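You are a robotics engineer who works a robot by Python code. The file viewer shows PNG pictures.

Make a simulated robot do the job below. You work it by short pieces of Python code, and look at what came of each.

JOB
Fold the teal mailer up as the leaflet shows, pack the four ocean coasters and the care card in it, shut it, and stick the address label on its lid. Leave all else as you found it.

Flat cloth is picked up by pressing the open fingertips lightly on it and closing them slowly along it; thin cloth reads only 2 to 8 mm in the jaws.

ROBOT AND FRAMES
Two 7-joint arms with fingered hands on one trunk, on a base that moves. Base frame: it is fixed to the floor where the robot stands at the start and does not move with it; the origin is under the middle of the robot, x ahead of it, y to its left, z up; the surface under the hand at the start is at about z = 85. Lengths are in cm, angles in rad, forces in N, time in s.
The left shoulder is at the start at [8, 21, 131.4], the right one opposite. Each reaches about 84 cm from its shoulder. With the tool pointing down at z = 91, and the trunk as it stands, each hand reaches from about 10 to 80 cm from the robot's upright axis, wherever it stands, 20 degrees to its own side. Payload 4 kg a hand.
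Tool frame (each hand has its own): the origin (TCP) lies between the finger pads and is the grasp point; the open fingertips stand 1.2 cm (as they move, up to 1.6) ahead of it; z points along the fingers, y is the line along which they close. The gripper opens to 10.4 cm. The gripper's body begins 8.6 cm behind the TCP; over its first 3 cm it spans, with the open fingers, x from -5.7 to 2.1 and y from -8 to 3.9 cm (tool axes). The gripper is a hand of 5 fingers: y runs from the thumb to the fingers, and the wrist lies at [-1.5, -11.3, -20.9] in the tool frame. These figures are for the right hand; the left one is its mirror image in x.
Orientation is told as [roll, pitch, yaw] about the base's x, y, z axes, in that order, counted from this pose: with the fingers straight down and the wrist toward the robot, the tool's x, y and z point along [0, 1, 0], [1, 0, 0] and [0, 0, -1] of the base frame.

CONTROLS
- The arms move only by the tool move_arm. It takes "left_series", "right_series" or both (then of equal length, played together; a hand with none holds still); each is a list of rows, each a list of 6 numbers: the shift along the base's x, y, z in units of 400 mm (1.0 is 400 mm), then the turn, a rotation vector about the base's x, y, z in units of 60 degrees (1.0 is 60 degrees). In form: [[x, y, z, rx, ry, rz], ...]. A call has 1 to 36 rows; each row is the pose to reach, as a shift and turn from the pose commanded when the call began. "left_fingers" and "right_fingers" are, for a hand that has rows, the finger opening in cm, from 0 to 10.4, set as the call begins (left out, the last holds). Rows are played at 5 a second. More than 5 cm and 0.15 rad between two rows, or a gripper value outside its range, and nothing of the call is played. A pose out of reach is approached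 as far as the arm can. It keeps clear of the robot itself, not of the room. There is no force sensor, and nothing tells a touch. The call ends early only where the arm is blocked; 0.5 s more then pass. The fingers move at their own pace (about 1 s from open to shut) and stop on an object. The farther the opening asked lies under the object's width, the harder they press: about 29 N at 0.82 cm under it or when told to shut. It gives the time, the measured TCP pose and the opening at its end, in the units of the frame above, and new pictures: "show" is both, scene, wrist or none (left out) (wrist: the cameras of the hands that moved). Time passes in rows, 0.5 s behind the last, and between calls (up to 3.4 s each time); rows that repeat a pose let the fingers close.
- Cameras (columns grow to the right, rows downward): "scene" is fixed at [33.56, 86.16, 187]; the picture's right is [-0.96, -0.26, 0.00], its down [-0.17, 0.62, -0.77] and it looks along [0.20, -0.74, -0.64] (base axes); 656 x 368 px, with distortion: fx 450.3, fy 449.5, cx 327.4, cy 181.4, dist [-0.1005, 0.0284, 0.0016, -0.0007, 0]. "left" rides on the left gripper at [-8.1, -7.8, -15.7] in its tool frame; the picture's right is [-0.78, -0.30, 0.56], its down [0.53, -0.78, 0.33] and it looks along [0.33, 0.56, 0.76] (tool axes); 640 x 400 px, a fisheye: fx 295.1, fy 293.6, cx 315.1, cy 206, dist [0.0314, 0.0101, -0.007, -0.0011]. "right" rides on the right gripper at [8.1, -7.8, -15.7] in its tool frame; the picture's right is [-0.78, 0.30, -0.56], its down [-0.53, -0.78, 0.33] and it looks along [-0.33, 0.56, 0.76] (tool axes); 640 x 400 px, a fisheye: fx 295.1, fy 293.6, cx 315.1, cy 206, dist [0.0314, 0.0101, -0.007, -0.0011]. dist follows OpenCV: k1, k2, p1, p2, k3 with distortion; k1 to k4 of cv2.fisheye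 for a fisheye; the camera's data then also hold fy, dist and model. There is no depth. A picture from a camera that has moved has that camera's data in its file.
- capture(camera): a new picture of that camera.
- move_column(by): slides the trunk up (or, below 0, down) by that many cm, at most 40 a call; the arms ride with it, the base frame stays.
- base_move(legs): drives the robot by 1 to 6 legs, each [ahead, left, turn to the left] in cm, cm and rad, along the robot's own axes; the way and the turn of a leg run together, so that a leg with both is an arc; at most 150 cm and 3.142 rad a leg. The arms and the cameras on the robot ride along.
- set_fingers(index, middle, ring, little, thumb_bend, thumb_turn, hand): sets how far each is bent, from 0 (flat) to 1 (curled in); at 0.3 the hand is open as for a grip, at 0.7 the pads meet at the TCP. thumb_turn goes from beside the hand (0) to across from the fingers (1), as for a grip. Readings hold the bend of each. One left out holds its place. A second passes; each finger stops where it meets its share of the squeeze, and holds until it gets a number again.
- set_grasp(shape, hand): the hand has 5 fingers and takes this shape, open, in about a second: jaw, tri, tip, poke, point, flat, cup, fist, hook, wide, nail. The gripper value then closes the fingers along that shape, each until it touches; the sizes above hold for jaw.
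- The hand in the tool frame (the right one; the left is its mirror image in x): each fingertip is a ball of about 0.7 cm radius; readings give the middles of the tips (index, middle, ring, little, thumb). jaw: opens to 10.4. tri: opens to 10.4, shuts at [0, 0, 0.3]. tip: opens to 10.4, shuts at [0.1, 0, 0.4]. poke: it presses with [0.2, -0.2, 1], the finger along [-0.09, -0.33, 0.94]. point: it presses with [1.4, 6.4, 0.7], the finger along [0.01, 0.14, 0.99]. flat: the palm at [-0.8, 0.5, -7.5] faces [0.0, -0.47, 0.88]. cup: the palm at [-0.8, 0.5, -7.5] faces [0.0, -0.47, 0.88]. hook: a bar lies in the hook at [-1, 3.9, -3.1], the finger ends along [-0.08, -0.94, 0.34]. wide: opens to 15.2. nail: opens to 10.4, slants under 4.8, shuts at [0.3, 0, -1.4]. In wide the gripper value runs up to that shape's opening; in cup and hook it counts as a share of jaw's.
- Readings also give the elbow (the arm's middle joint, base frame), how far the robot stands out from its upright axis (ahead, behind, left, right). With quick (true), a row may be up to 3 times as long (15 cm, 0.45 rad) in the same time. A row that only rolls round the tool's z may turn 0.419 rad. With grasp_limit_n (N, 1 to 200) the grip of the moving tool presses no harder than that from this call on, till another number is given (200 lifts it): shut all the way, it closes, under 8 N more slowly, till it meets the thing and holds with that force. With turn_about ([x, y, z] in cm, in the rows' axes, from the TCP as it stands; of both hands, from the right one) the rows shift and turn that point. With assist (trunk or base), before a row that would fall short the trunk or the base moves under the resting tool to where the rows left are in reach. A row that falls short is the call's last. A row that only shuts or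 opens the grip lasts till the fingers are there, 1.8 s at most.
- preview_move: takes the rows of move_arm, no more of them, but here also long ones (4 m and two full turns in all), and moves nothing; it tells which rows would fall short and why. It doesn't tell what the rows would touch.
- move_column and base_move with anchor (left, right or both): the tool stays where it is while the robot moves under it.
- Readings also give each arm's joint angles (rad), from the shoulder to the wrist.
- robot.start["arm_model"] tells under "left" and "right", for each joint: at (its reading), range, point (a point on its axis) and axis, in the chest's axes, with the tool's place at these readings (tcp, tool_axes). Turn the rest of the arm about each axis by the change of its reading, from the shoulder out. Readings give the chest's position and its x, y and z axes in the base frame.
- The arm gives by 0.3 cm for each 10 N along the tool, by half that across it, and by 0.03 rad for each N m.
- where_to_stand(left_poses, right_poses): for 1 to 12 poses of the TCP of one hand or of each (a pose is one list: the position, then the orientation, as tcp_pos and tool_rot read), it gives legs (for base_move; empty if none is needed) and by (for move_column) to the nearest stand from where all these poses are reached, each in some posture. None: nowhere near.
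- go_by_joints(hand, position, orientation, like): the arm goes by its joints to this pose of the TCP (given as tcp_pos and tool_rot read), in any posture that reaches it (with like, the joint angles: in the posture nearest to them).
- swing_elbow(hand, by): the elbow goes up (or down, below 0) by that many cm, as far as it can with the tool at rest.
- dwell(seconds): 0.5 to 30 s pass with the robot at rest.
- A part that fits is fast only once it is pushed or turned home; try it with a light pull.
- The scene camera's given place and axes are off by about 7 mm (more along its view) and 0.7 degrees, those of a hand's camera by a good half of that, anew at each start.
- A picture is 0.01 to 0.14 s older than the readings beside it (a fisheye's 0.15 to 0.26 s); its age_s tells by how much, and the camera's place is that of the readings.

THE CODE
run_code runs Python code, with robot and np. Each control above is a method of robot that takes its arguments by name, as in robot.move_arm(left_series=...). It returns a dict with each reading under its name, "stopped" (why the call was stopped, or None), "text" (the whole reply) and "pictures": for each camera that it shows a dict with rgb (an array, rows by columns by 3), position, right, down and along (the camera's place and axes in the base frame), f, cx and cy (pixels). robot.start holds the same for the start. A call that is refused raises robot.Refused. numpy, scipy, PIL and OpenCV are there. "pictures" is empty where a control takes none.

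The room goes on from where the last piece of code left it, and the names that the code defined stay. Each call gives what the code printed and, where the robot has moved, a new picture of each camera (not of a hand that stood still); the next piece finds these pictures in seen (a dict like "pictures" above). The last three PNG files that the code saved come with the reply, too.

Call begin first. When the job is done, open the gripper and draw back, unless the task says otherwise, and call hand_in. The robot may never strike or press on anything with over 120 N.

Request:
begin()

```text
The code runs in /workdir/runs/start0.
time_s: 0.0
left_tcp_pos: [54.22, 32.79, 113.09]
left_tool_rot: [-0.001, 0.003, -0.001]
left_gripper_width: 10.38
left_shape: jaw
left_bend: [0.3, 0.3, 0.3, 0.3, 0.3, 0.97]
left_fingertips: [[-0.53, 5.79, 0.31], [1.13, 5.84, 0.44], [2.78, 6.01, -0.02], [4.32, 5.73, -1.88], [-0.01, -5.85, 0.18]]
left_joint angles: [0.852, 0.946, -0.679, 1.674, 0.667, -1.689, 0.134]
left_elbow: [22.57, 39.52, 112.82]
right_tcp_pos: [30.87, -38.2, 104.99]
right_tool_rot: [0.0, 0.003, 0.0]
right_gripper_width: 10.37
right_shape: jaw
right_bend: [0.3, 0.3, 0.3, 0.3, 0.3, 0.97]
right_fingertips: [[0.55, 5.87, 0.3], [-1.11, 5.89, 0.44], [-2.82, 5.91, 0.0], [-4.31, 5.68, -1.9], [-0.01, -5.88, 0.26]]
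right_joint angles: [0.911, 0.209, 0.126, 2.239, 0.581, -2.012, -0.667]
right_elbow: [10.91, -24.1, 101.59]
trunk travel left (down, up): [-68.9, 15.1]
robot x, y, heading: [0.3, 0.3, 0.001]
stands out: [61.9, 27.0, 46.2, 44.7]
chest position: [0.28, -0.05, 131.33]
chest axes: [[1.0, 0.0, -0.002], [0.0, 1.0, -0.0002], [0.002, 0.0002, 1.0]]
at 0 s; pictures: scene, right, left
```

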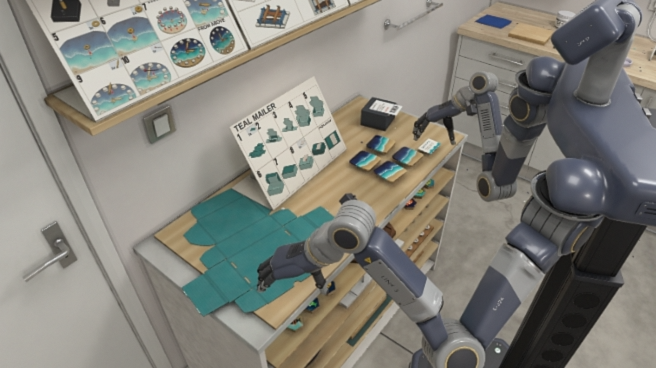

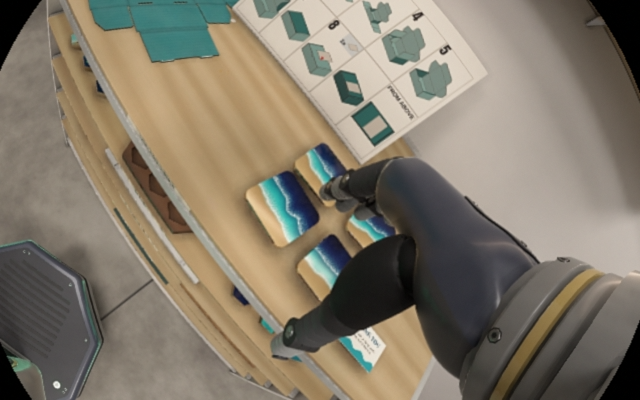

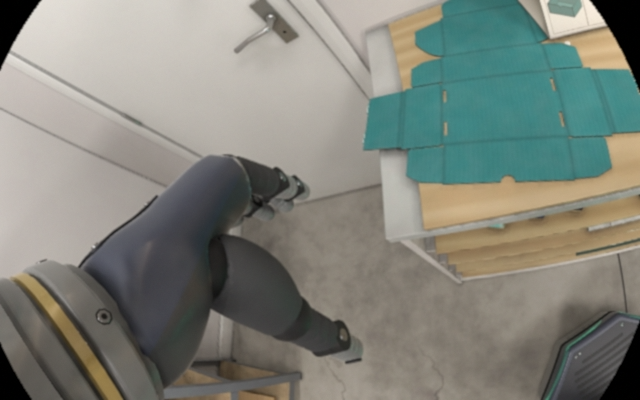

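```python
import numpy as np, cv2, os, json
from PIL import Image
print(os.getcwd())
for k,v in robot.start.items():
    if k=='pictures':
        for c,p in v.items():
            print(c,{kk:(vv if kk!='rgb' else vv.shape) for kk,vv in p.items()})
    else: print(k,':',v)
P=robot.start['pictures']
def up(img,box,s,name):
    x0,y0,x1,y1=box
    im=cv2.resize(np.ascontiguousarray(img[y0:y1,x0:x1]),None,fx=s,fy=s,interpolation=cv2.INTER_CUBIC)
    Image.fromarray(im).save(name)
up(P['scene']['rgb'],(220,65,360,215),7,'a.png')
up(P['scene']['rgb'],(120,60,480,368),3,'b.png')
```

```text
/workdir/runs/start0
stopped : None
text : time_s: 0.0
left_tcp_pos: [54.22, 32.79, 113.09]
left_tool_rot: [-0.001, 0.003, -0.001]
left_gripper_width: 10.38
left_shape: jaw
left_bend: [0.3, 0.3, 0.3, 0.3, 0.3, 0.97]
left_fingertips: [[-0.53, 5.79, 0.31], [1.13, 5.84, 0.44], [2.78, 6.01, -0.02], [4.32, 5.73, -1.88], [-0.01, -5.85, 0.18]]
left_joint angles: [0.852, 0.946, -0.679, 1.674, 0.667, -1.689, 0.134]
left_elbow: [22.57, 39.52, 112.82]
right_tcp_pos: [30.87, -38.2, 104.99]
right_tool_rot: [0.0, 0.003, 0.0]
right_gripper_width: 10.37
right_shape: jaw
right_bend: [0.3, 0.3, 0.3, 0.3, 0.3, 0.97]
right_fingertips: [[0.55, 5.87, 0.3], [-1.11, 5.89, 0.44], [-2.82, 5.91, 0.0], [-4.31, 5.68, -1.9], [-0.01, -5.88, 0.26]]
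right_joint angles: [0.911, 0.209, 0.126, 2.239, 0.581, -2.012, -0.667]
right_elbow: [10.91, -24.1, 101.59]
trunk travel left (down, up): [-68.9, 15.1]
robot x, y, heading: [0.3, 0.3, 0.001]
stands out: [61.9, 27.0, 46.2, 44.7]
chest position: [0.28, -0.05, 131.33]
chest axes: [[1.0, 0.0, -0.002], [0.0, 1.0, -0.0002], [0.002, 0.0002, 1.0]]
time_s : 0.0
left_tcp_pos : [54.22, 32.79, 113.09]
left_tool_rot : [-0.001, 0.003, -0.001]
left_gripper_width : 10.38
left_shape : jaw
left_bend : [0.3, 0.3, 0.3, 0.3, 0.3, 0.97]
left_fingertips : [[-0.53, 5.79, 0.31], [1.13, 5.84, 0.44], [2.78, 6.01, -0.02], [4.32, 5.73, -1.88], [-0.01, -5.85, 0.18]]
left_joint angles : [0.852, 0.946, -0.679, 1.674, 0.667, -1.689, 0.134]
left_elbow : [22.57, 39.52, 112.82]
right_tcp_pos : [30.87, -38.2, 104.99]
right_tool_rot : [0.0, 0.003, 0.0]
right_gripper_width : 10.37
right_shape : jaw
right_bend : [0.3, 0.3, 0.3, 0.3, 0.3, 0.97]
right_fingertips : [[0.55, 5.87, 0.3], [-1.11, 5.89, 0.44], [-2.82, 5.91, 0.0], [-4.31, 5.68, -1.9], [-0.01, -5.88, 0.26]]
right_joint angles : [0.911, 0.209, 0.126, 2.239, 0.581, -2.012, -0.667]
right_elbow : [10.91, -24.1, 101.59]
trunk travel left (down, up) : [-68.9, 15.1]
robot x, y, heading : [0.3, 0.3, 0.001]
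stands out : [61.9, 27.0, 46.2, 44.7]
chest position : [0.28, -0.05, 131.33]
chest axes : [[1.0, 0.0, -0.002], [0.0, 1.0, -0.0002], [0.002, 0.0002, 1.0]]
scene {'position': array([ 33.56,  86.16, 187.  ]), 'right': array([-0.9643, -0.2649,  0.    ]), 'down': array([-0.1705,  0.6205, -0.7654]), 'along': array([ 0.2028, -0.7381, -0.6435]), 'f': 450.3, 'cx': 327.4, 'cy': 181.4, 'fy': 449.5, 'dist': array([-0.1005,  0.0284,  0.0016, -0.0007,  0.    ]), 'model': 'radial', 'age_s': 0.072, 'rgb': (368, 656, 3)}
right {'position': array([ 23.12, -30.  , 120.76]), 'right': array([ 0.2967, -0.7762,  0.5564]), 'down': array([-0.7773, -0.5347, -0.3315]), 'along': array([ 0.5548, -0.3341, -0.762 ]), 'f': 295.1, 'cx': 315.1, 'cy': 206.0, 'fy': 293.6, 'dist': array([ 0.0314,  0.0101, -0.007 , -0.0011]), 'model': 'fisheye', 'age_s': 0.248, 'rgb': (400, 640, 3)}
left {'position': array([ 46.47,  24.55, 129.07]), 'right': array([-0.2972, -0.7767, -0.5554]), 'down': array([-0.7771,  0.5347, -0.3319]), 'along': array([ 0.5548,  0.3329, -0.7625]), 'f': 295.1, 'cx': 315.1, 'cy': 206.0, 'fy': 293.6, 'dist': array([ 0.0314,  0.0101, -0.007 , -0.0011]), 'model': 'fisheye', 'age_s': 0.239, 'rgb': (400, 640, 3)}
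arm_model : {'left': {'at': [0.85224, 0.94544, -0.67876, 1.67307, 0.66584, -1.68948, 0.13369], 'range': [[-1.8675, 1.8675], [-1.15192, 2.16421], [-2.56563, 2.56563], [0.03491, 2.56563], [-2.86234, 2.86234], [-2.00713, 2.00713], [-3.00197, 3.00197]], 'point': [[7.72, 20.97, 7.03], [7.74, 20.97, 0.03], [12.55, 26.47, -5.23], [22.24, 39.43, -18.76], [27.86, 36.95, -11.11], [42.4, 34.25, 2.94], [46.63, 34.25, -2.64]], 'axis': [[-0.002, -0.0002, 1.0], [0.7528, -0.6583, 0.0014], [-0.5349, -0.6105, 0.5842], [0.345, -0.7889, -0.5085], [-0.7127, 0.1324, -0.6889], [-0.1061, -0.9911, -0.0808], [-0.6042, -0.0003, 0.7969]], 'slides': [False, False, False, False, False, False, False], 'tcp': [53.81, 32.76, -17.95], 'tool_axes': [[-0.0001, 1.0, 0.0003], [1.0, 0.0001, 0.0029], [0.0029, 0.0003, -1.0]]}, 'right': {'at': [0.91141, 0.21014, 0.12566, 2.23978, 0.58172, -2.01219, -0.66759], 'range': [[-1.8675, 1.8675], [-1.15192, 2.16421], [-2.56563, 2.56563], [0.03491, 2.56563], [-2.86234, 2.86234], [-2.00713, 2.00713], [-3.00197, 3.00197]], 'point': [[7.72, -21.03, 7.02], [7.74, -21.03, 0.02], [8.91, -22.51, -8.78], [10.64, -24.28, -29.73], [12.78, -28.35, -21.07], [19.06, -39.77, -5.37], [23.28, -39.77, -10.95]], 'axis': [[0.002, 0.0002, -1.0], [-0.7904, -0.6126, -0.0017], [0.1297, -0.1646, -0.9778], [-0.8592, -0.5109, -0.028], [0.3078, -0.5598, 0.7693], [-0.4934, -0.7853, -0.3741], [0.6041, 0.0001, -0.7969]], 'slides': [False, False, False, False, False, False, False], 'tcp': [30.46, -38.27, -26.26], 'tool_axes': [[0.0, 1.0, 0.0001], [1.0, 0.0, 0.0028], [0.0028, 0.0001, -1.0]]}}
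at 0 s; pictures: a.png, b.png
```

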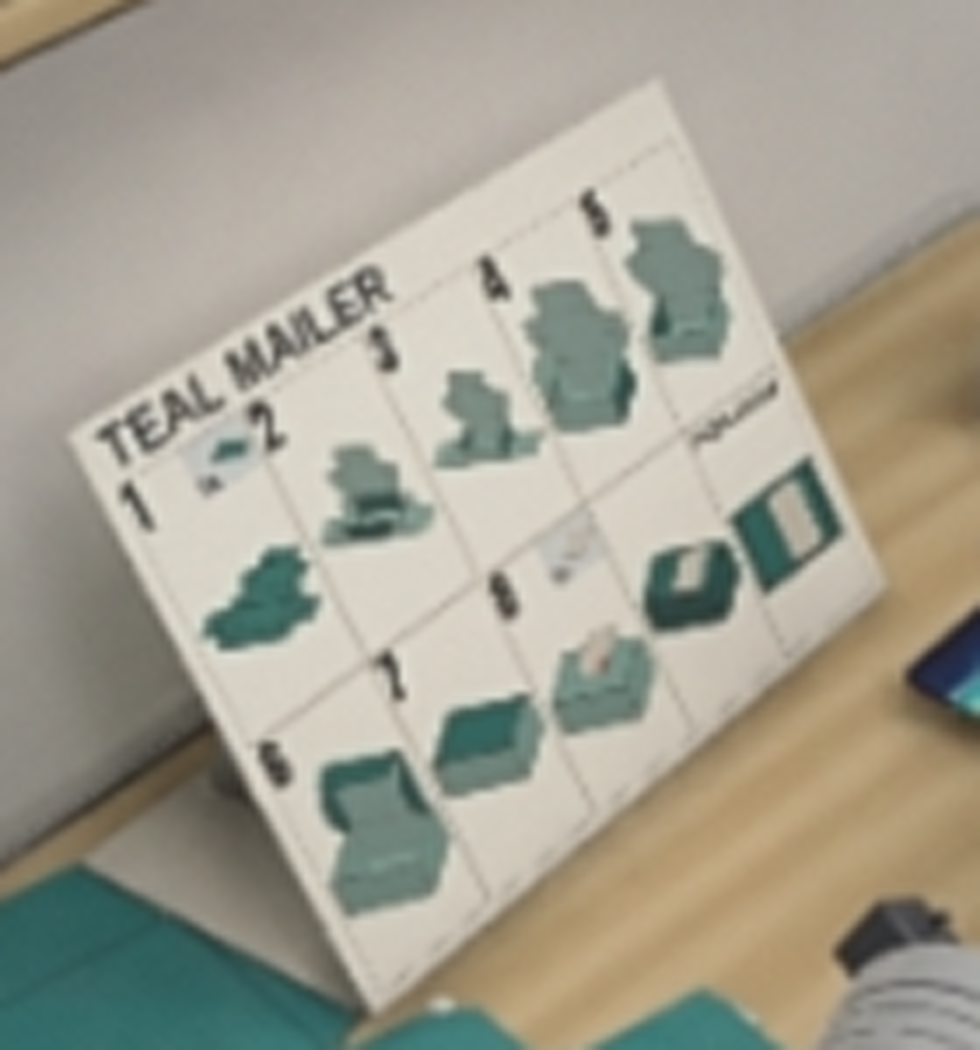

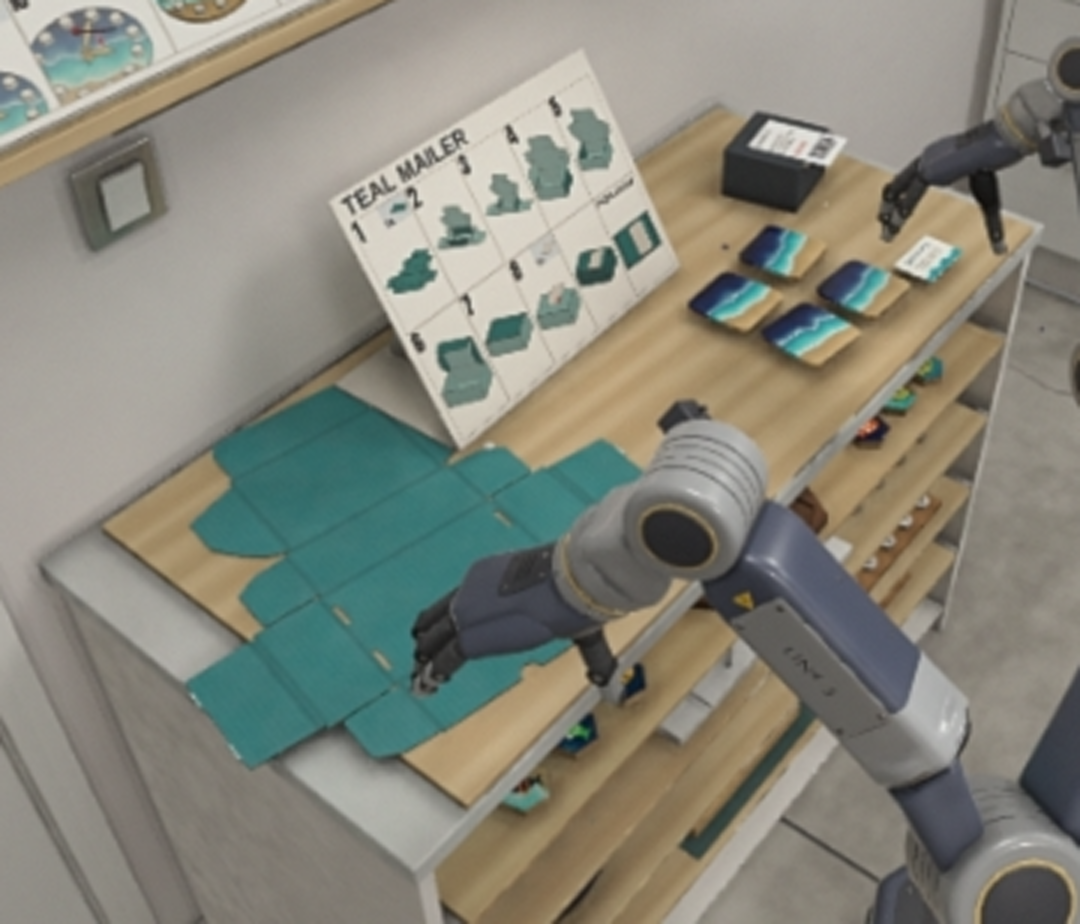

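```python
from scipy.spatial.transform import Rotation as Rot, Slerp
from PIL import ImageDraw
np.set_printoptions(precision=2,suppress=True,linewidth=160)
def camR(p): return np.array([p['right'],p['down'],p['along']],float)
def proj(p,X):
    X=np.asarray(X,float); sh=X.shape[:-1]
    c=(X.reshape(-1,3)-np.array(p['position']))@camR(p).T
    d=p['dist']
    if p['model']=='fisheye':
        r=np.hypot(c[:,0],c[:,1])+1e-9; th=np.arctan2(r,c[:,2])
        td=th*(1+d[0]*th**2+d[1]*th**4+d[2]*th**6+d[3]*th**8)
        td=np.where(th>1.45,1e3,td)
        u=c[:,0]/r*td; v=c[:,1]/r*td
    else:
        z=np.maximum(c[:,2],1e-3)
        x=c[:,0]/z;y=c[:,1]/z;r2=x*x+y*y
        k=1+d[0]*r2+d[1]*r2**2+d[4]*r2**3
        u=x*k+2*d[2]*x*y+d[3]*(r2+2*x*x); v=y*k+d[2]*(r2+2*y*y)+2*d[3]*x*y
    return np.stack([u*p['f']+p['cx'],v*p['fy']+p['cy']],-1).reshape(sh+(2,))
def ray(p,uv):
    u=(uv[0]-p['cx'])/p['f']; v=(uv[1]-p['cy'])/p['fy']; d=p['dist']
    if p['model']=='fisheye':
        td=np.hypot(u,v)+1e-12; th=td
        for i in range(30):
            th=td/(1+d[0]*th**2+d[1]*th**4+d[2]*th**6+d[3]*th**8)
        c=np.array([u/td*np.sin(th),v/td*np.sin(th),np.cos(th)])
    else:
        x,y=u,v
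        for i in range(30):
            r2=x*x+y*y;k=1+d[0]*r2+d[1]*r2**2+d[4]*r2**3
            x,y=(u-(2*d[2]*x*y+d[3]*(r2+2*x*x)))/k,(v-(d[2]*(r2+2*y*y)+2*d[3]*x*y))/k
        c=np.array([x,y,1.]);c/=np.linalg.norm(c)
    return camR(p).T@c
def onz(p,uv,z):
    r=ray(p,uv);o=np.array(p['position']);return o+r*(z-o[2])/r[2]
def onplane(p,uv,P0,n):
    r=ray(p,uv);o=np.array(p['position']);n=np.array(n,float);return o+r*((np.array(P0)-o)@n)/(r@n)
def tri(*obs):
    A=np.zeros((3,3));b=np.zeros(3)
    for p,uv in obs:
        r=ray(p,uv);M=np.eye(3)-np.outer(r,r);A+=M;b+=M@np.array(p['position'])
    X=np.linalg.solve(A,b)
    return X,[float(np.round(np.linalg.norm(np.cross(ray(p,uv),X-np.array(p['position']))),2)) for p,uv in obs]
def ortho(p,z,xr,yr,s=12,name=None,grid=5):
    # up = +x, left = +y
    xs=np.arange(xr[1],xr[0],-1/s);ys=np.arange(yr[1],yr[0],-1/s)
    Y,X=np.meshgrid(ys,xs);G=np.stack([X,Y,np.full_like(X,z)],-1)
    uv=proj(p,G).astype(np.float32)
    im=cv2.remap(np.ascontiguousarray(p['rgb']),uv[...,0],uv[...,1],cv2.INTER_CUBIC)
    I=Image.fromarray(im)
    if grid:
        D=ImageDraw.Draw(I,'RGBA')
        for x in range(int(np.ceil(xr[0]/grid))*grid,int(xr[1])+1,grid):
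            r=(xr[1]-x)*s;D.line([(0,r),(I.size[0],r)],fill=(255,0,0,70));D.text((2,r+1),str(x),fill=(255,0,0,255))
        for y in range(int(np.ceil(yr[0]/grid))*grid,int(yr[1])+1,grid):
            c=(yr[1]-y)*s;D.line([(c,0),(c,I.size[1])],fill=(255,0,0,70));D.text((c+2,2),str(y),fill=(255,0,0,255))
    if name:I.save(name)
    return I
def look(p,target,fov=50,W=1000,H=800,name=None,upv=(0,0,1)):
    o=np.array(p['position']);a=np.array(target,float)-o;a/=np.linalg.norm(a)
    r=np.cross(a,np.array(upv,float));r/=np.linalg.norm(r);d=np.cross(a,r)
    f=W/2/np.tan(np.radians(fov/2))
    U,V=np.meshgrid(np.arange(W)-W/2,np.arange(H)-H/2)
    G=o+a*10+(U[...,None]*r+V[...,None]*d)/f*10
    uv=proj(p,G).astype(np.float32)
    im=cv2.remap(np.ascontiguousarray(p['rgb']),uv[...,0],uv[...,1],cv2.INTER_CUBIC)
    if name:Image.fromarray(im).save(name)
    return dict(rgb=im,position=o,right=r,down=d,along=a,f=f,fy=f,cx=W/2,cy=H/2,dist=np.zeros(5),model='radial')
P0=P
ortho(P['scene'],85,(15,85),(-65,45),10,'a.png')
ortho(P['left'],85,(20,85),(-25,45),14,'b.png')
ortho(P['right'],85,(15,75),(-65,15),13,'c.png')
```

```text
at 0 s; pictures: a.png, b.png, c.png
```

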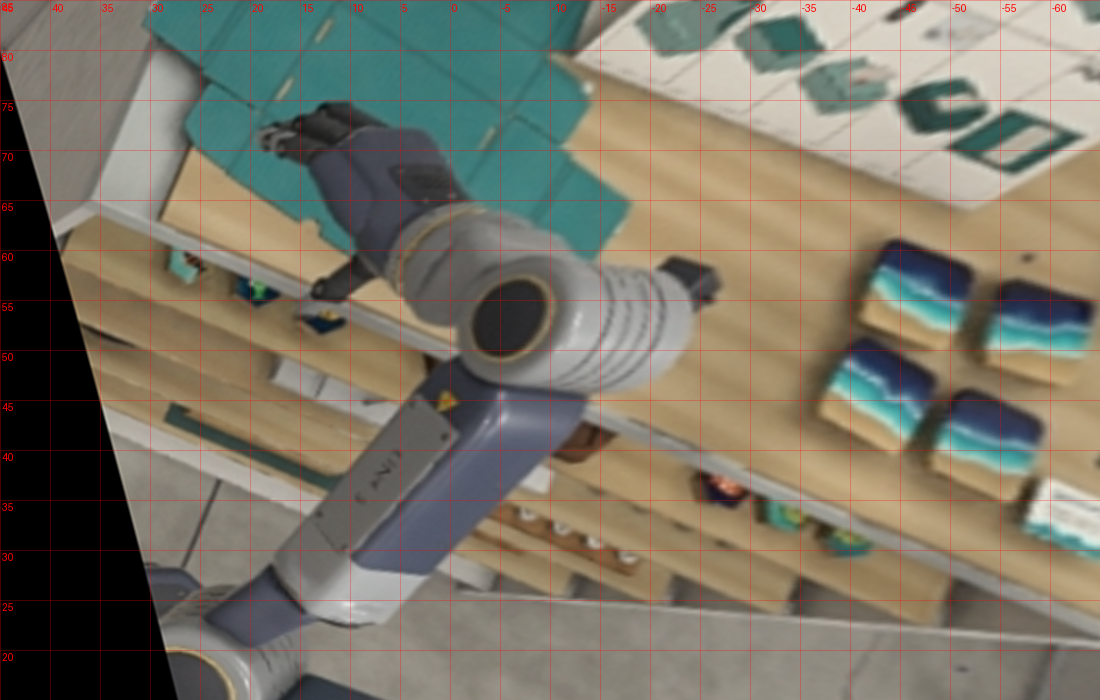

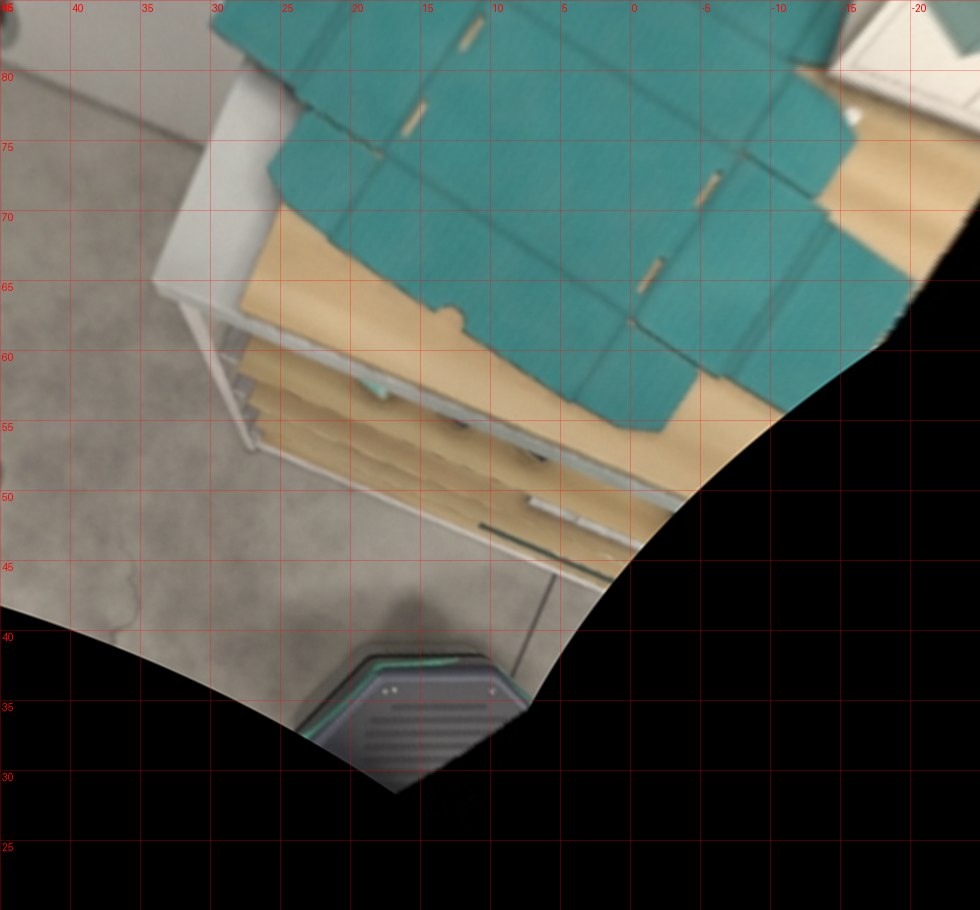

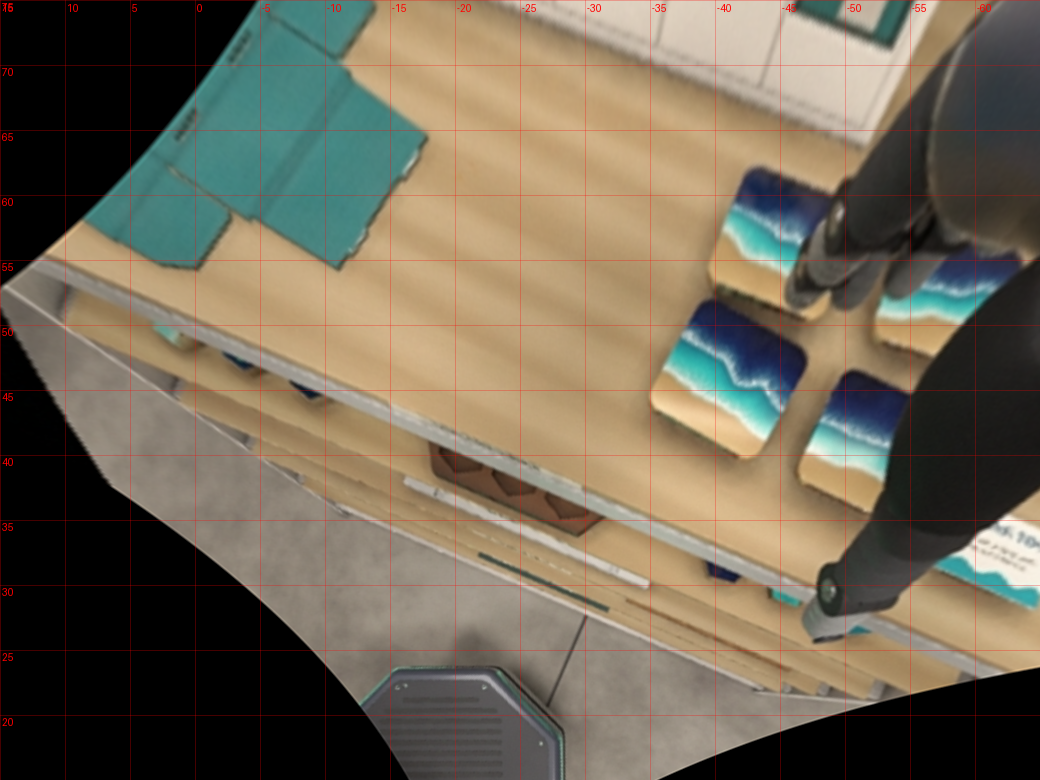

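```python
ortho(P['scene'],85,(15,125),(-85,45),8,'a.png')
ortho(P['left'],85,(45,125),(-35,45),12,'b.png')
v=look(P['right'],(75,-35,95),60,name='c.png')
```

```text
at 0 s; pictures: a.png, b.png, c.png
```

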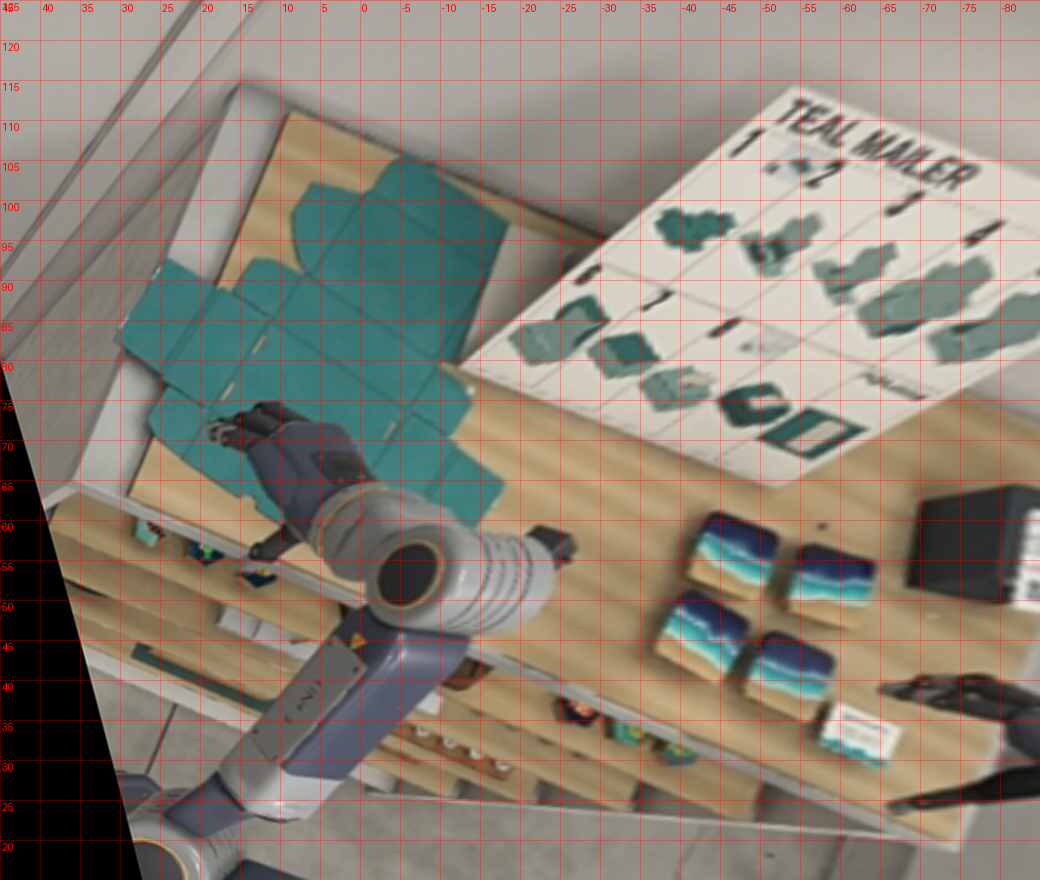

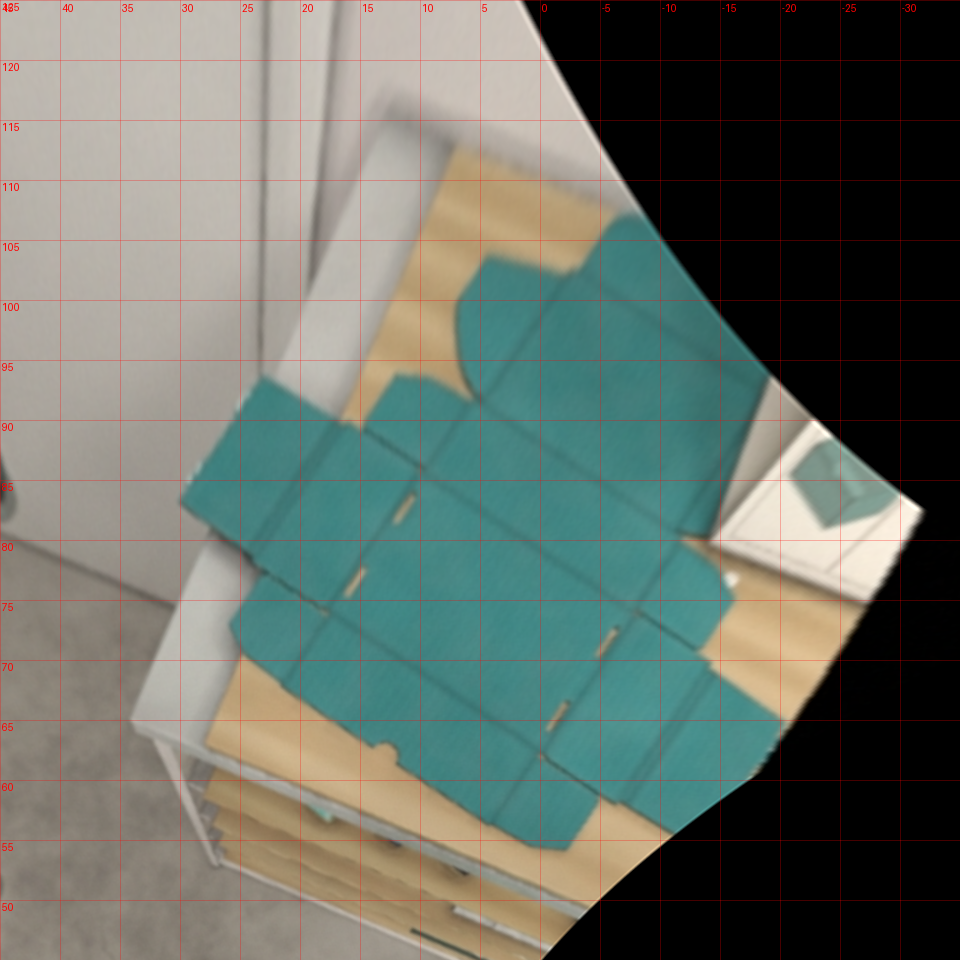

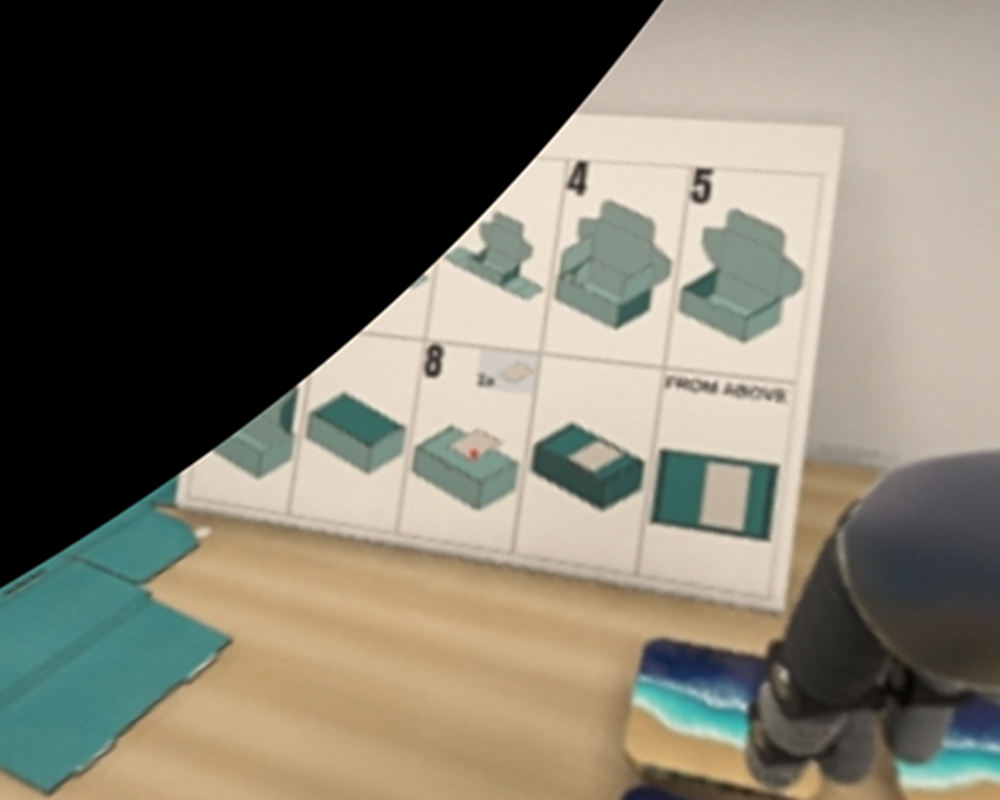

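```python
R0=np.array([[0,1,0],[1,0,0],[0,0,-1.]]).T
def rpy2R(r): return Rot.from_euler('xyz',r).as_matrix()@R0
def R2rpy(R): return Rot.from_matrix(R@R0.T).as_euler('xyz')
def RV(axis,deg):
    a=np.array(axis,float);return Rot.from_rotvec(a/np.linalg.norm(a)*np.radians(deg)).as_matrix()
class S: pass
st=S(); st.r=robot.start; st.cmd={}
def meas(h): return np.array(st.r[h+'_tcp_pos'],float),rpy2R(st.r[h+'_tool_rot'])
def sync(hs=('left','right')):
    for h in hs: st.cmd[h]=meas(h)
sync()
def upd(r):
    st.r=r
    if r.get('stopped'): print('STOPPED:',r['stopped'])
    return r
def tips(h):
    p,R=meas(h);return p+np.array(st.r[h+'_fingertips'])@R.T
def interp(p0,Ra,wps,ds,da):
    out=[]
    for (p1,Rb) in wps:
        p1=np.array(p1,float)
        rv=Rot.from_matrix(Rb@Ra.T).as_rotvec()
        n=max(1,int(np.ceil(max(np.linalg.norm(p1-p0)/ds,np.linalg.norm(rv)/da))))
        for i in range(1,n+1):
            out.append((p0+(p1-p0)*i/n,Rot.from_rotvec(rv*i/n).as_matrix()@Ra))
        p0,Ra=p1,Rb
    return out
def torows(c,poses):
    return [list(map(float,np.r_[(p-c[0])/40.,Rot.from_matrix(R@c[1].T).as_rotvec()/(np.pi/3)])) for p,R in poses]
def play(L=None,R=None,lf=None,rf=None,show=None,**kw):
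    n=max(len(L) if L else 0,len(R) if R else 0)
    seq={}
    if L: seq['left']=list(L)+[L[-1]]*(n-len(L))
    if R: seq['right']=list(R)+[R[-1]]*(n-len(R))
    for i in range(0,n,36):
        a=dict(kw)
        for h in seq: a[h+'_series']=torows(st.cmd[h],seq[h][i:i+36])
        if i==0:
            if lf is not None:a['left_fingers']=lf
            if rf is not None:a['right_fingers']=rf
        if show and i+36>=n:a['show']=show
        r=upd(robot.move_arm(**a))
        for h in seq: st.cmd[h]=seq[h][i:i+36][-1]
        if r.get('stopped'):
            print(r['text'][:600]); 
            sync(list(seq)); return r
    return r
def go(h,wps,ds=3.5,da=0.12,f=None,**kw):
    if isinstance(wps,tuple): wps=[wps]
    s=interp(*st.cmd[h],wps,ds,da)
    r=play(L=s,lf=f,**kw) if h=='left' else play(R=s,rf=f,**kw)
    return r
def err(h):
    p,R=meas(h);c=st.cmd[h]
    return p-c[0],np.degrees(Rot.from_matrix(R@c[1].T).as_rotvec())
def prev(h,wps):
    if isinstance(wps,tuple): wps=[wps]
    r=robot.preview_move(**{h+'_series':torows(st.cmd[h],[(np.array(p,float),R) for p,R in wps])})
    return r['text'] if isinstance(r,dict) else r
CAM={'right':(np.array([8.1,-7.8,-15.7]),np.array([[-0.78,0.30,-0.56],[-0.53,-0.78,0.33],[-0.33,0.56,0.76]])),
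     'left':(np.array([-8.1,-7.8,-15.7]),np.array([[-0.78,-0.30,0.56],[0.53,-0.78,0.33],[0.33,0.56,0.76]]))}
def cap(c):
    r=robot.capture(camera=c); return r['pictures'][c]
Rr=RV((0,0,1),10)@RV((0,1,0),-22)@R0
campos=np.array([53,-25,116.])
p=campos-Rr@CAM['right'][0]
print(p,Rr@CAM['right'][1][2])
print(prev('right',(p,Rr)))
```

```text
[ 67.32 -30.7  104.37] [ 0.85 -0.19 -0.49]
every row is in reach
right fingertips at the last pose, as now bent (base frame): [[72.5, -29.2, 106.3], [72.9, -30.9, 106.3], [73.1, -32.6, 106.7], [72.5, -34.2, 108.3], [61.9, -31.7, 102.0]]
at 0 s; pictures: scene
```

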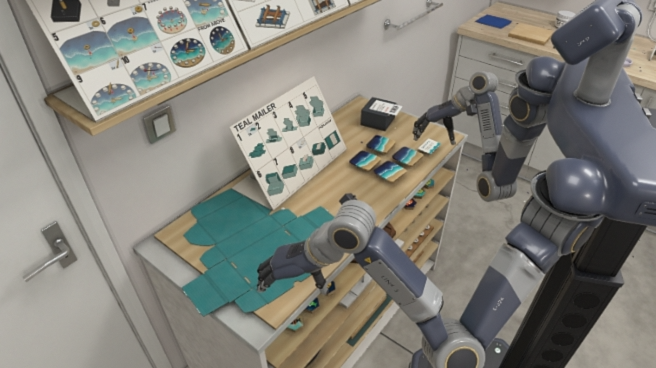

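```python
print(tri((P['scene'],(313.7,75.8)),(P['right'],(487,72))))
print(tri((P['scene'],(346.5,148.5)),(P['right'],(362,164))))
print(onz(P['scene'],(273,209.5),85))
upd(robot.set_grasp(shape='fist',hand='right'))
Rr=RV((0,0,1),-12)@RV((0,1,0),-12)@R0
campos=np.array([49,-26,114.])
p=campos-Rr@CAM['right'][0]
print(p,Rr@CAM['right'][1][2])
print(prev('right',(p,Rr)))
r=go('right',(p,Rr),show='wrist')
print(err('right'))
pr=r['pictures']['right']
v=look(pr,(77,-35,97),80,1200,900,name='a.png')
```

```text
(array([ 77.99, -56.87, 111.78]), [0.2, 0.2])
(array([ 63.83, -51.71,  85.17]), [0.06, 0.06])
[ 79.11 -12.27  85.  ]
[ 57.97 -36.19 100.26] [ 0.62 -0.47 -0.63]
every row is in reach
right fingertips at the last pose, as now bent (base frame): [[56.3, -35.3, 105.5], [55.8, -36.8, 105.2], [55.1, -38.2, 105.8], [54.8, -39.4, 106.1], [59.8, -34.5, 102.6]]
(array([-0.13,  0.11, -0.01]), array([0.06, 0.01, 0.09]))
at 4 s; pictures: scene, right, a.png
```

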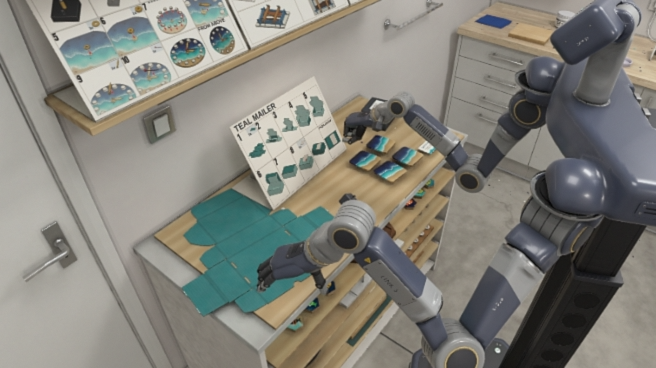

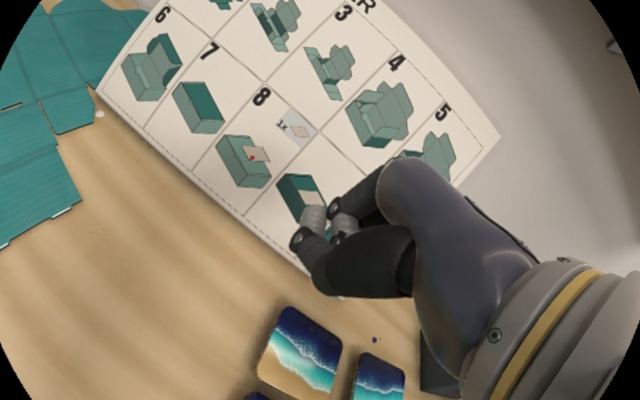

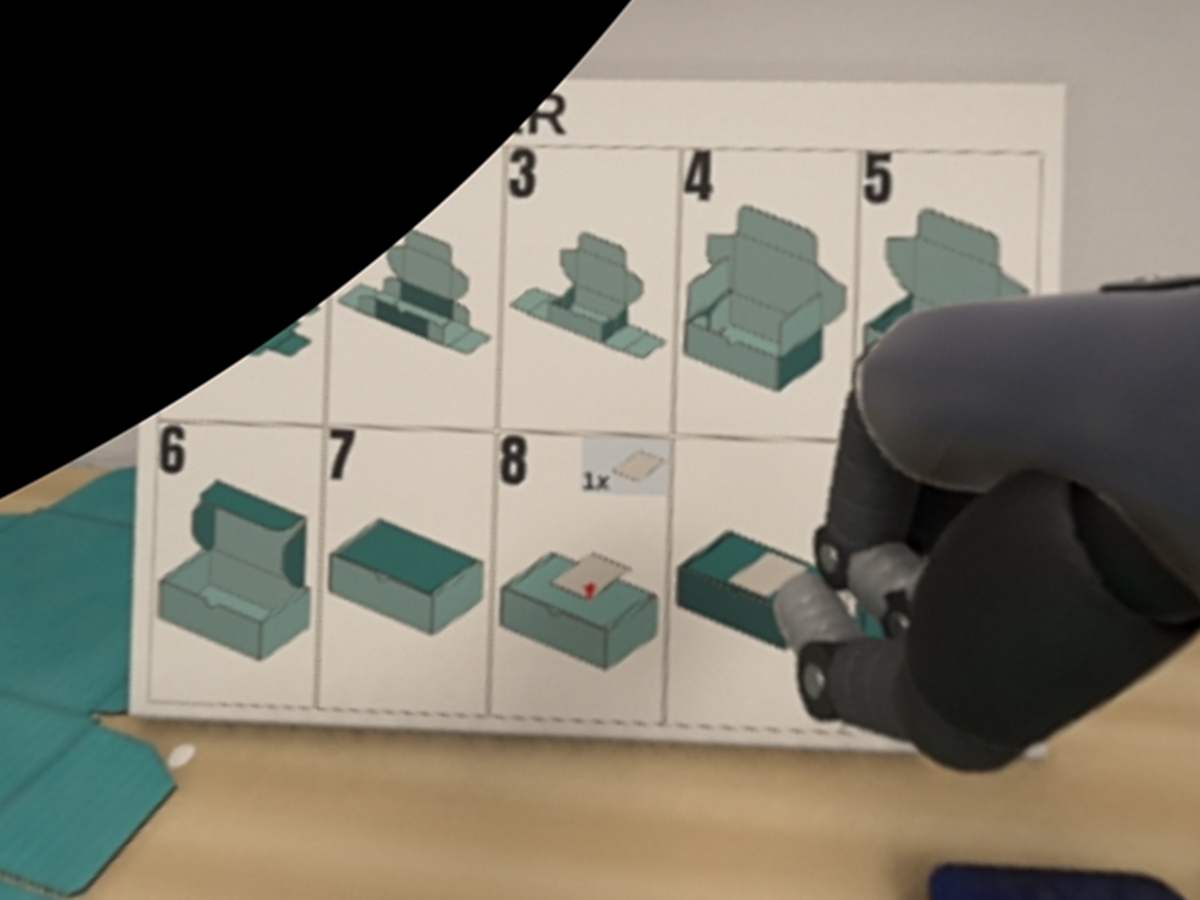

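```python
for z in (0,40,60,80): print(z,onz(P0['left'],(298,375),z),onz(P0['left'],(170,395),z))
Rr=RV((0,0,1),-12)@RV((0,1,0),-22)@R0
campos=np.array([60,-10,116.])
p=campos-Rr@CAM['right'][0]
print(p,prev('right',(p,Rr)))
r=go('right',(p,Rr),show='wrist')
pr=r['pictures']['right']
v=look(pr,(82,-26,100),75,1200,900,name='a.png')
```

```text
0 [ 56.91 124.25   0.  ] [ 67.33 257.64   0.  ]
40 [53.68 93.36 40.  ] [ 60.86 185.4   40.  ]
60 [52.06 77.91 60.  ] [ 57.63 149.29  60.  ]
80 [50.44 62.46 80.  ] [ 54.4  113.17  80.  ]
[ 71.14 -20.65 104.37] every row is in reach
right fingertips at the last pose, as now bent (base frame): [[68.6, -19.6, 109.6], [68.1, -21.1, 109.4], [67.3, -22.5, 109.8], [66.9, -23.6, 110.2], [72.4, -19.0, 106.9]]
at 6 s; pictures: scene, right, a.png
```

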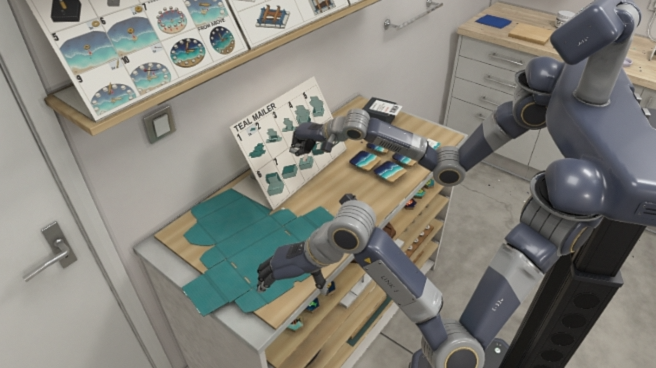

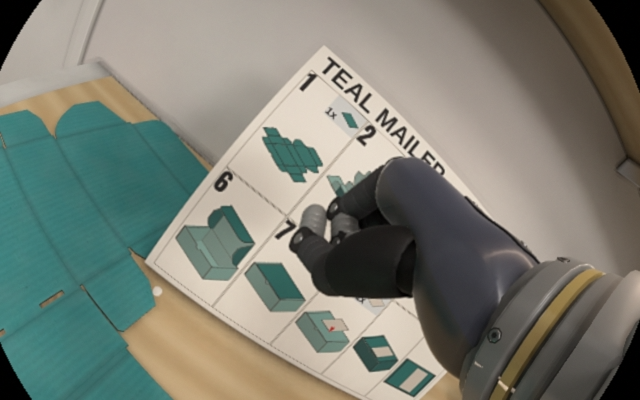

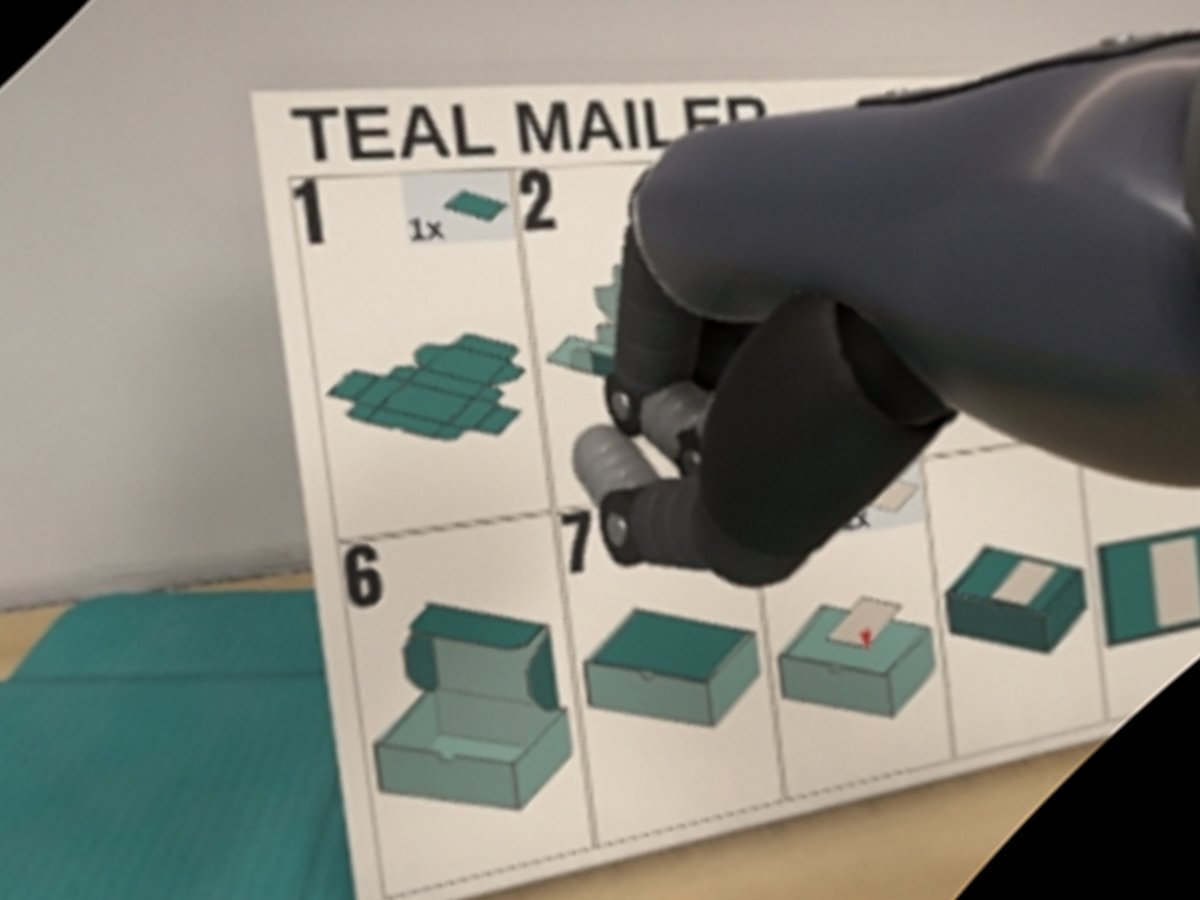

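```python
TH=np.radians(-22.7)
eu=np.array([np.cos(TH),np.sin(TH),0]);ev=np.array([-np.sin(TH),np.cos(TH),0]);ez=np.array([0,0,1.])
RT=np.array([eu,ev,ez]).T
def T(X): return np.asarray(X)@RT
def W(X): return np.asarray(X,float)@RT.T
b=onplane(P0['scene'],(45,99),W((100.5,0,0)),eu);print('shelf back-left',T(b))
print('shelf front-left',T(onz(P0['scene'],(93,128),b[2])),T(onz(P0['scene'],(375,0),b[2])))
print('leaflet',T([77.99,-56.87,111.78]),T([63.83,-51.71,85.17]),T([79.11,-12.27,85]))
r=go('right',(np.array([38,-25,112.]),R0))
r=go('left',(np.array([38,25,112.]),R0))
print(st.r['robot x, y, heading'],st.r['stands out'])
tgt=W((10,26,0));print(tgt)
r=upd(robot.base_move(legs=[[0,0,TH]]))
print(r['text'])
r=upd(robot.base_move(legs=[[9,26,0]]))
print(r['text']);sync()
```

```text
shelf back-left [100.5   63.68 138.93]
shelf front-left [ 80.08  63.14 138.93] [ 78.24 -35.99 138.93]
leaflet [ 93.9  -22.37 111.78] [ 78.84 -23.07  85.17] [77.72 19.21 85.  ]
[0.3, 0.3, 0.001] [45.6, 27.0, 46.8, 43.6]
[19.26 20.13  0.  ]
time_s: 13.1
left_tcp_pos: [44.71, 8.75, 112.02]
left_tool_rot: [-0.001, -0.004, -0.388]
left_gripper_width: 10.36
left_shape: jaw
left_bend: [0.3, 0.3, 0.3, 0.3, 0.3, 0.97]
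left_fingertips: [[-0.53, 5.79, 0.31], [1.13, 5.84, 0.44], [2.78, 6.01, -0.02], [4.32, 5.73, -1.88], [-0.01, -5.85, 0.18]]
left_joint angles: [1.138, 0.747, -0.944, 2.353, 0.714, -1.944, 0.443]
left_elbow: [28.67, 30.93, 108.2]
right_tcp_pos: [25.54, -37.51, 111.93]
right_tool_rot: [-0.003, -0.003, -0.39]
right_gripper_width: 9.6
right_shape: fist
right_bend: [1.0, 1.0, 1.0, 1.0, 0.86, 0.85]
right_fingertips: [[0.6, -0.53, -5.78], [-0.99, -0.7, -5.7], [-2.49, -0.98, -6.18], [-3.72, -1.07, -6.69], [1.91, 1.85, -1.89]]
right_joint angles: [1.04, 0.656, -0.826, 2.363, 0.627, -2.014, 0.347]
right_elbow: [0.4, -39.85, 106.7]
trunk travel left (down, up): [-68.8, 15.2]
robot x, y, heading: [-0.21, 0.02, -0.387]
stands out: [45.7, 27.0, 46.8, 43.6]
chest position: [0.24, -0.08, 131.38]
chest axes: [[0.9249, -0.3802, -0.0017], [0.3802, 0.9249, -0.0005], [0.0018, -0.0002, 1.0]]
time_s: 15.2
left_tcp_pos: [62.75, 29.08, 112.24]
left_tool_rot: [0.004, -0.003, -0.394]
left_gripper_width: 10.36
left_shape: jaw
left_bend: [0.3, 0.3, 0.3, 0.3, 0.3, 0.97]
left_fingertips: [[-0.53, 5.79, 0.31], [1.13, 5.84, 0.44], [2.78, 6.01, -0.02], [4.32, 5.73, -1.88], [-0.01, -5.85, 0.18]]
left_joint angles: [1.138, 0.747, -0.944, 2.354, 0.714, -1.946, 0.443]
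left_elbow: [46.56, 51.58, 108.39]
right_tcp_pos: [43.36, -17.06, 112.01]
right_tool_rot: [0.0, -0.002, -0.394]
right_gripper_width: 9.6
right_shape: fist
right_bend: [1.0, 1.0, 1.0, 1.0, 0.86, 0.85]
right_fingertips: [[0.6, -0.53, -5.78], [-0.99, -0.7, -5.7], [-2.49, -0.98, -6.18], [-3.72, -1.07, -6.69], [1.91, 1.85, -1.89]]
right_joint angles: [1.042, 0.656, -0.824, 2.365, 0.628, -2.016, 0.349]
right_elbow: [18.41, -19.21, 106.71]
trunk travel left (down, up): [-68.8, 15.2]
robot x, y, heading: [18.06, 20.72, -0.396]
stands out: [45.6, 27.0, 46.5, 43.8]
chest position: [18.22, 20.43, 131.31]
chest axes: [[0.924, -0.3824, -0.0008], [0.3824, 0.924, 0.0023], [-0.0002, -0.0024, 1.0]]
at 15 s; pictures: scene, right, left
```

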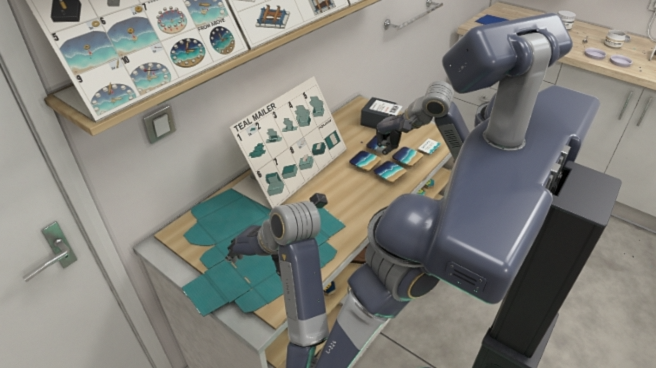

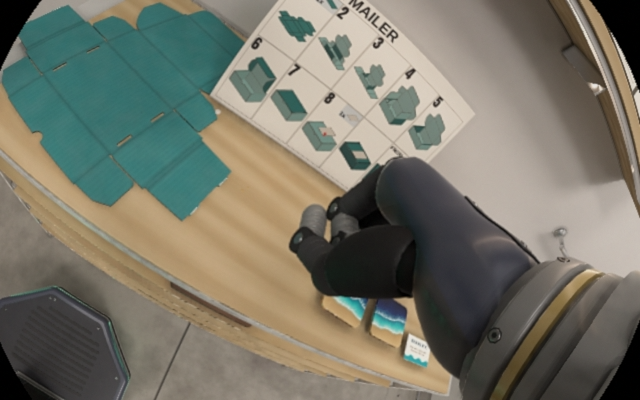

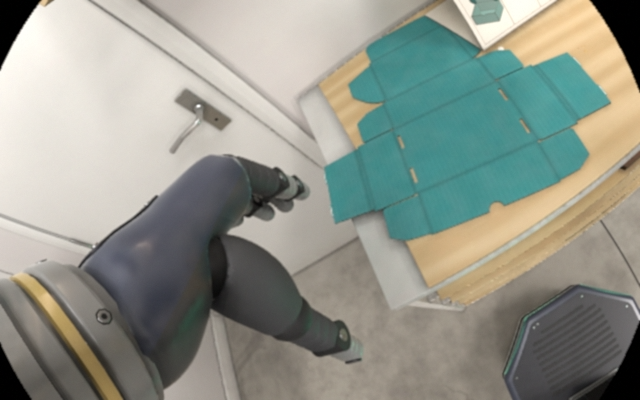

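```python
def toT(p):
    q=dict(p)
    for k in ('position','right','down','along'): q[k]=T(np.array(p[k],float))
    return q
V1={k:toT(v) for k,v in seen.items()}
ortho(V1['left'],85.2,(42,104),(0,66),16,'a.png')
ortho(V1['right'],85.2,(42,104),(0,66),16,'b.png')
```

```text
at 15 s; pictures: a.png, b.png
```

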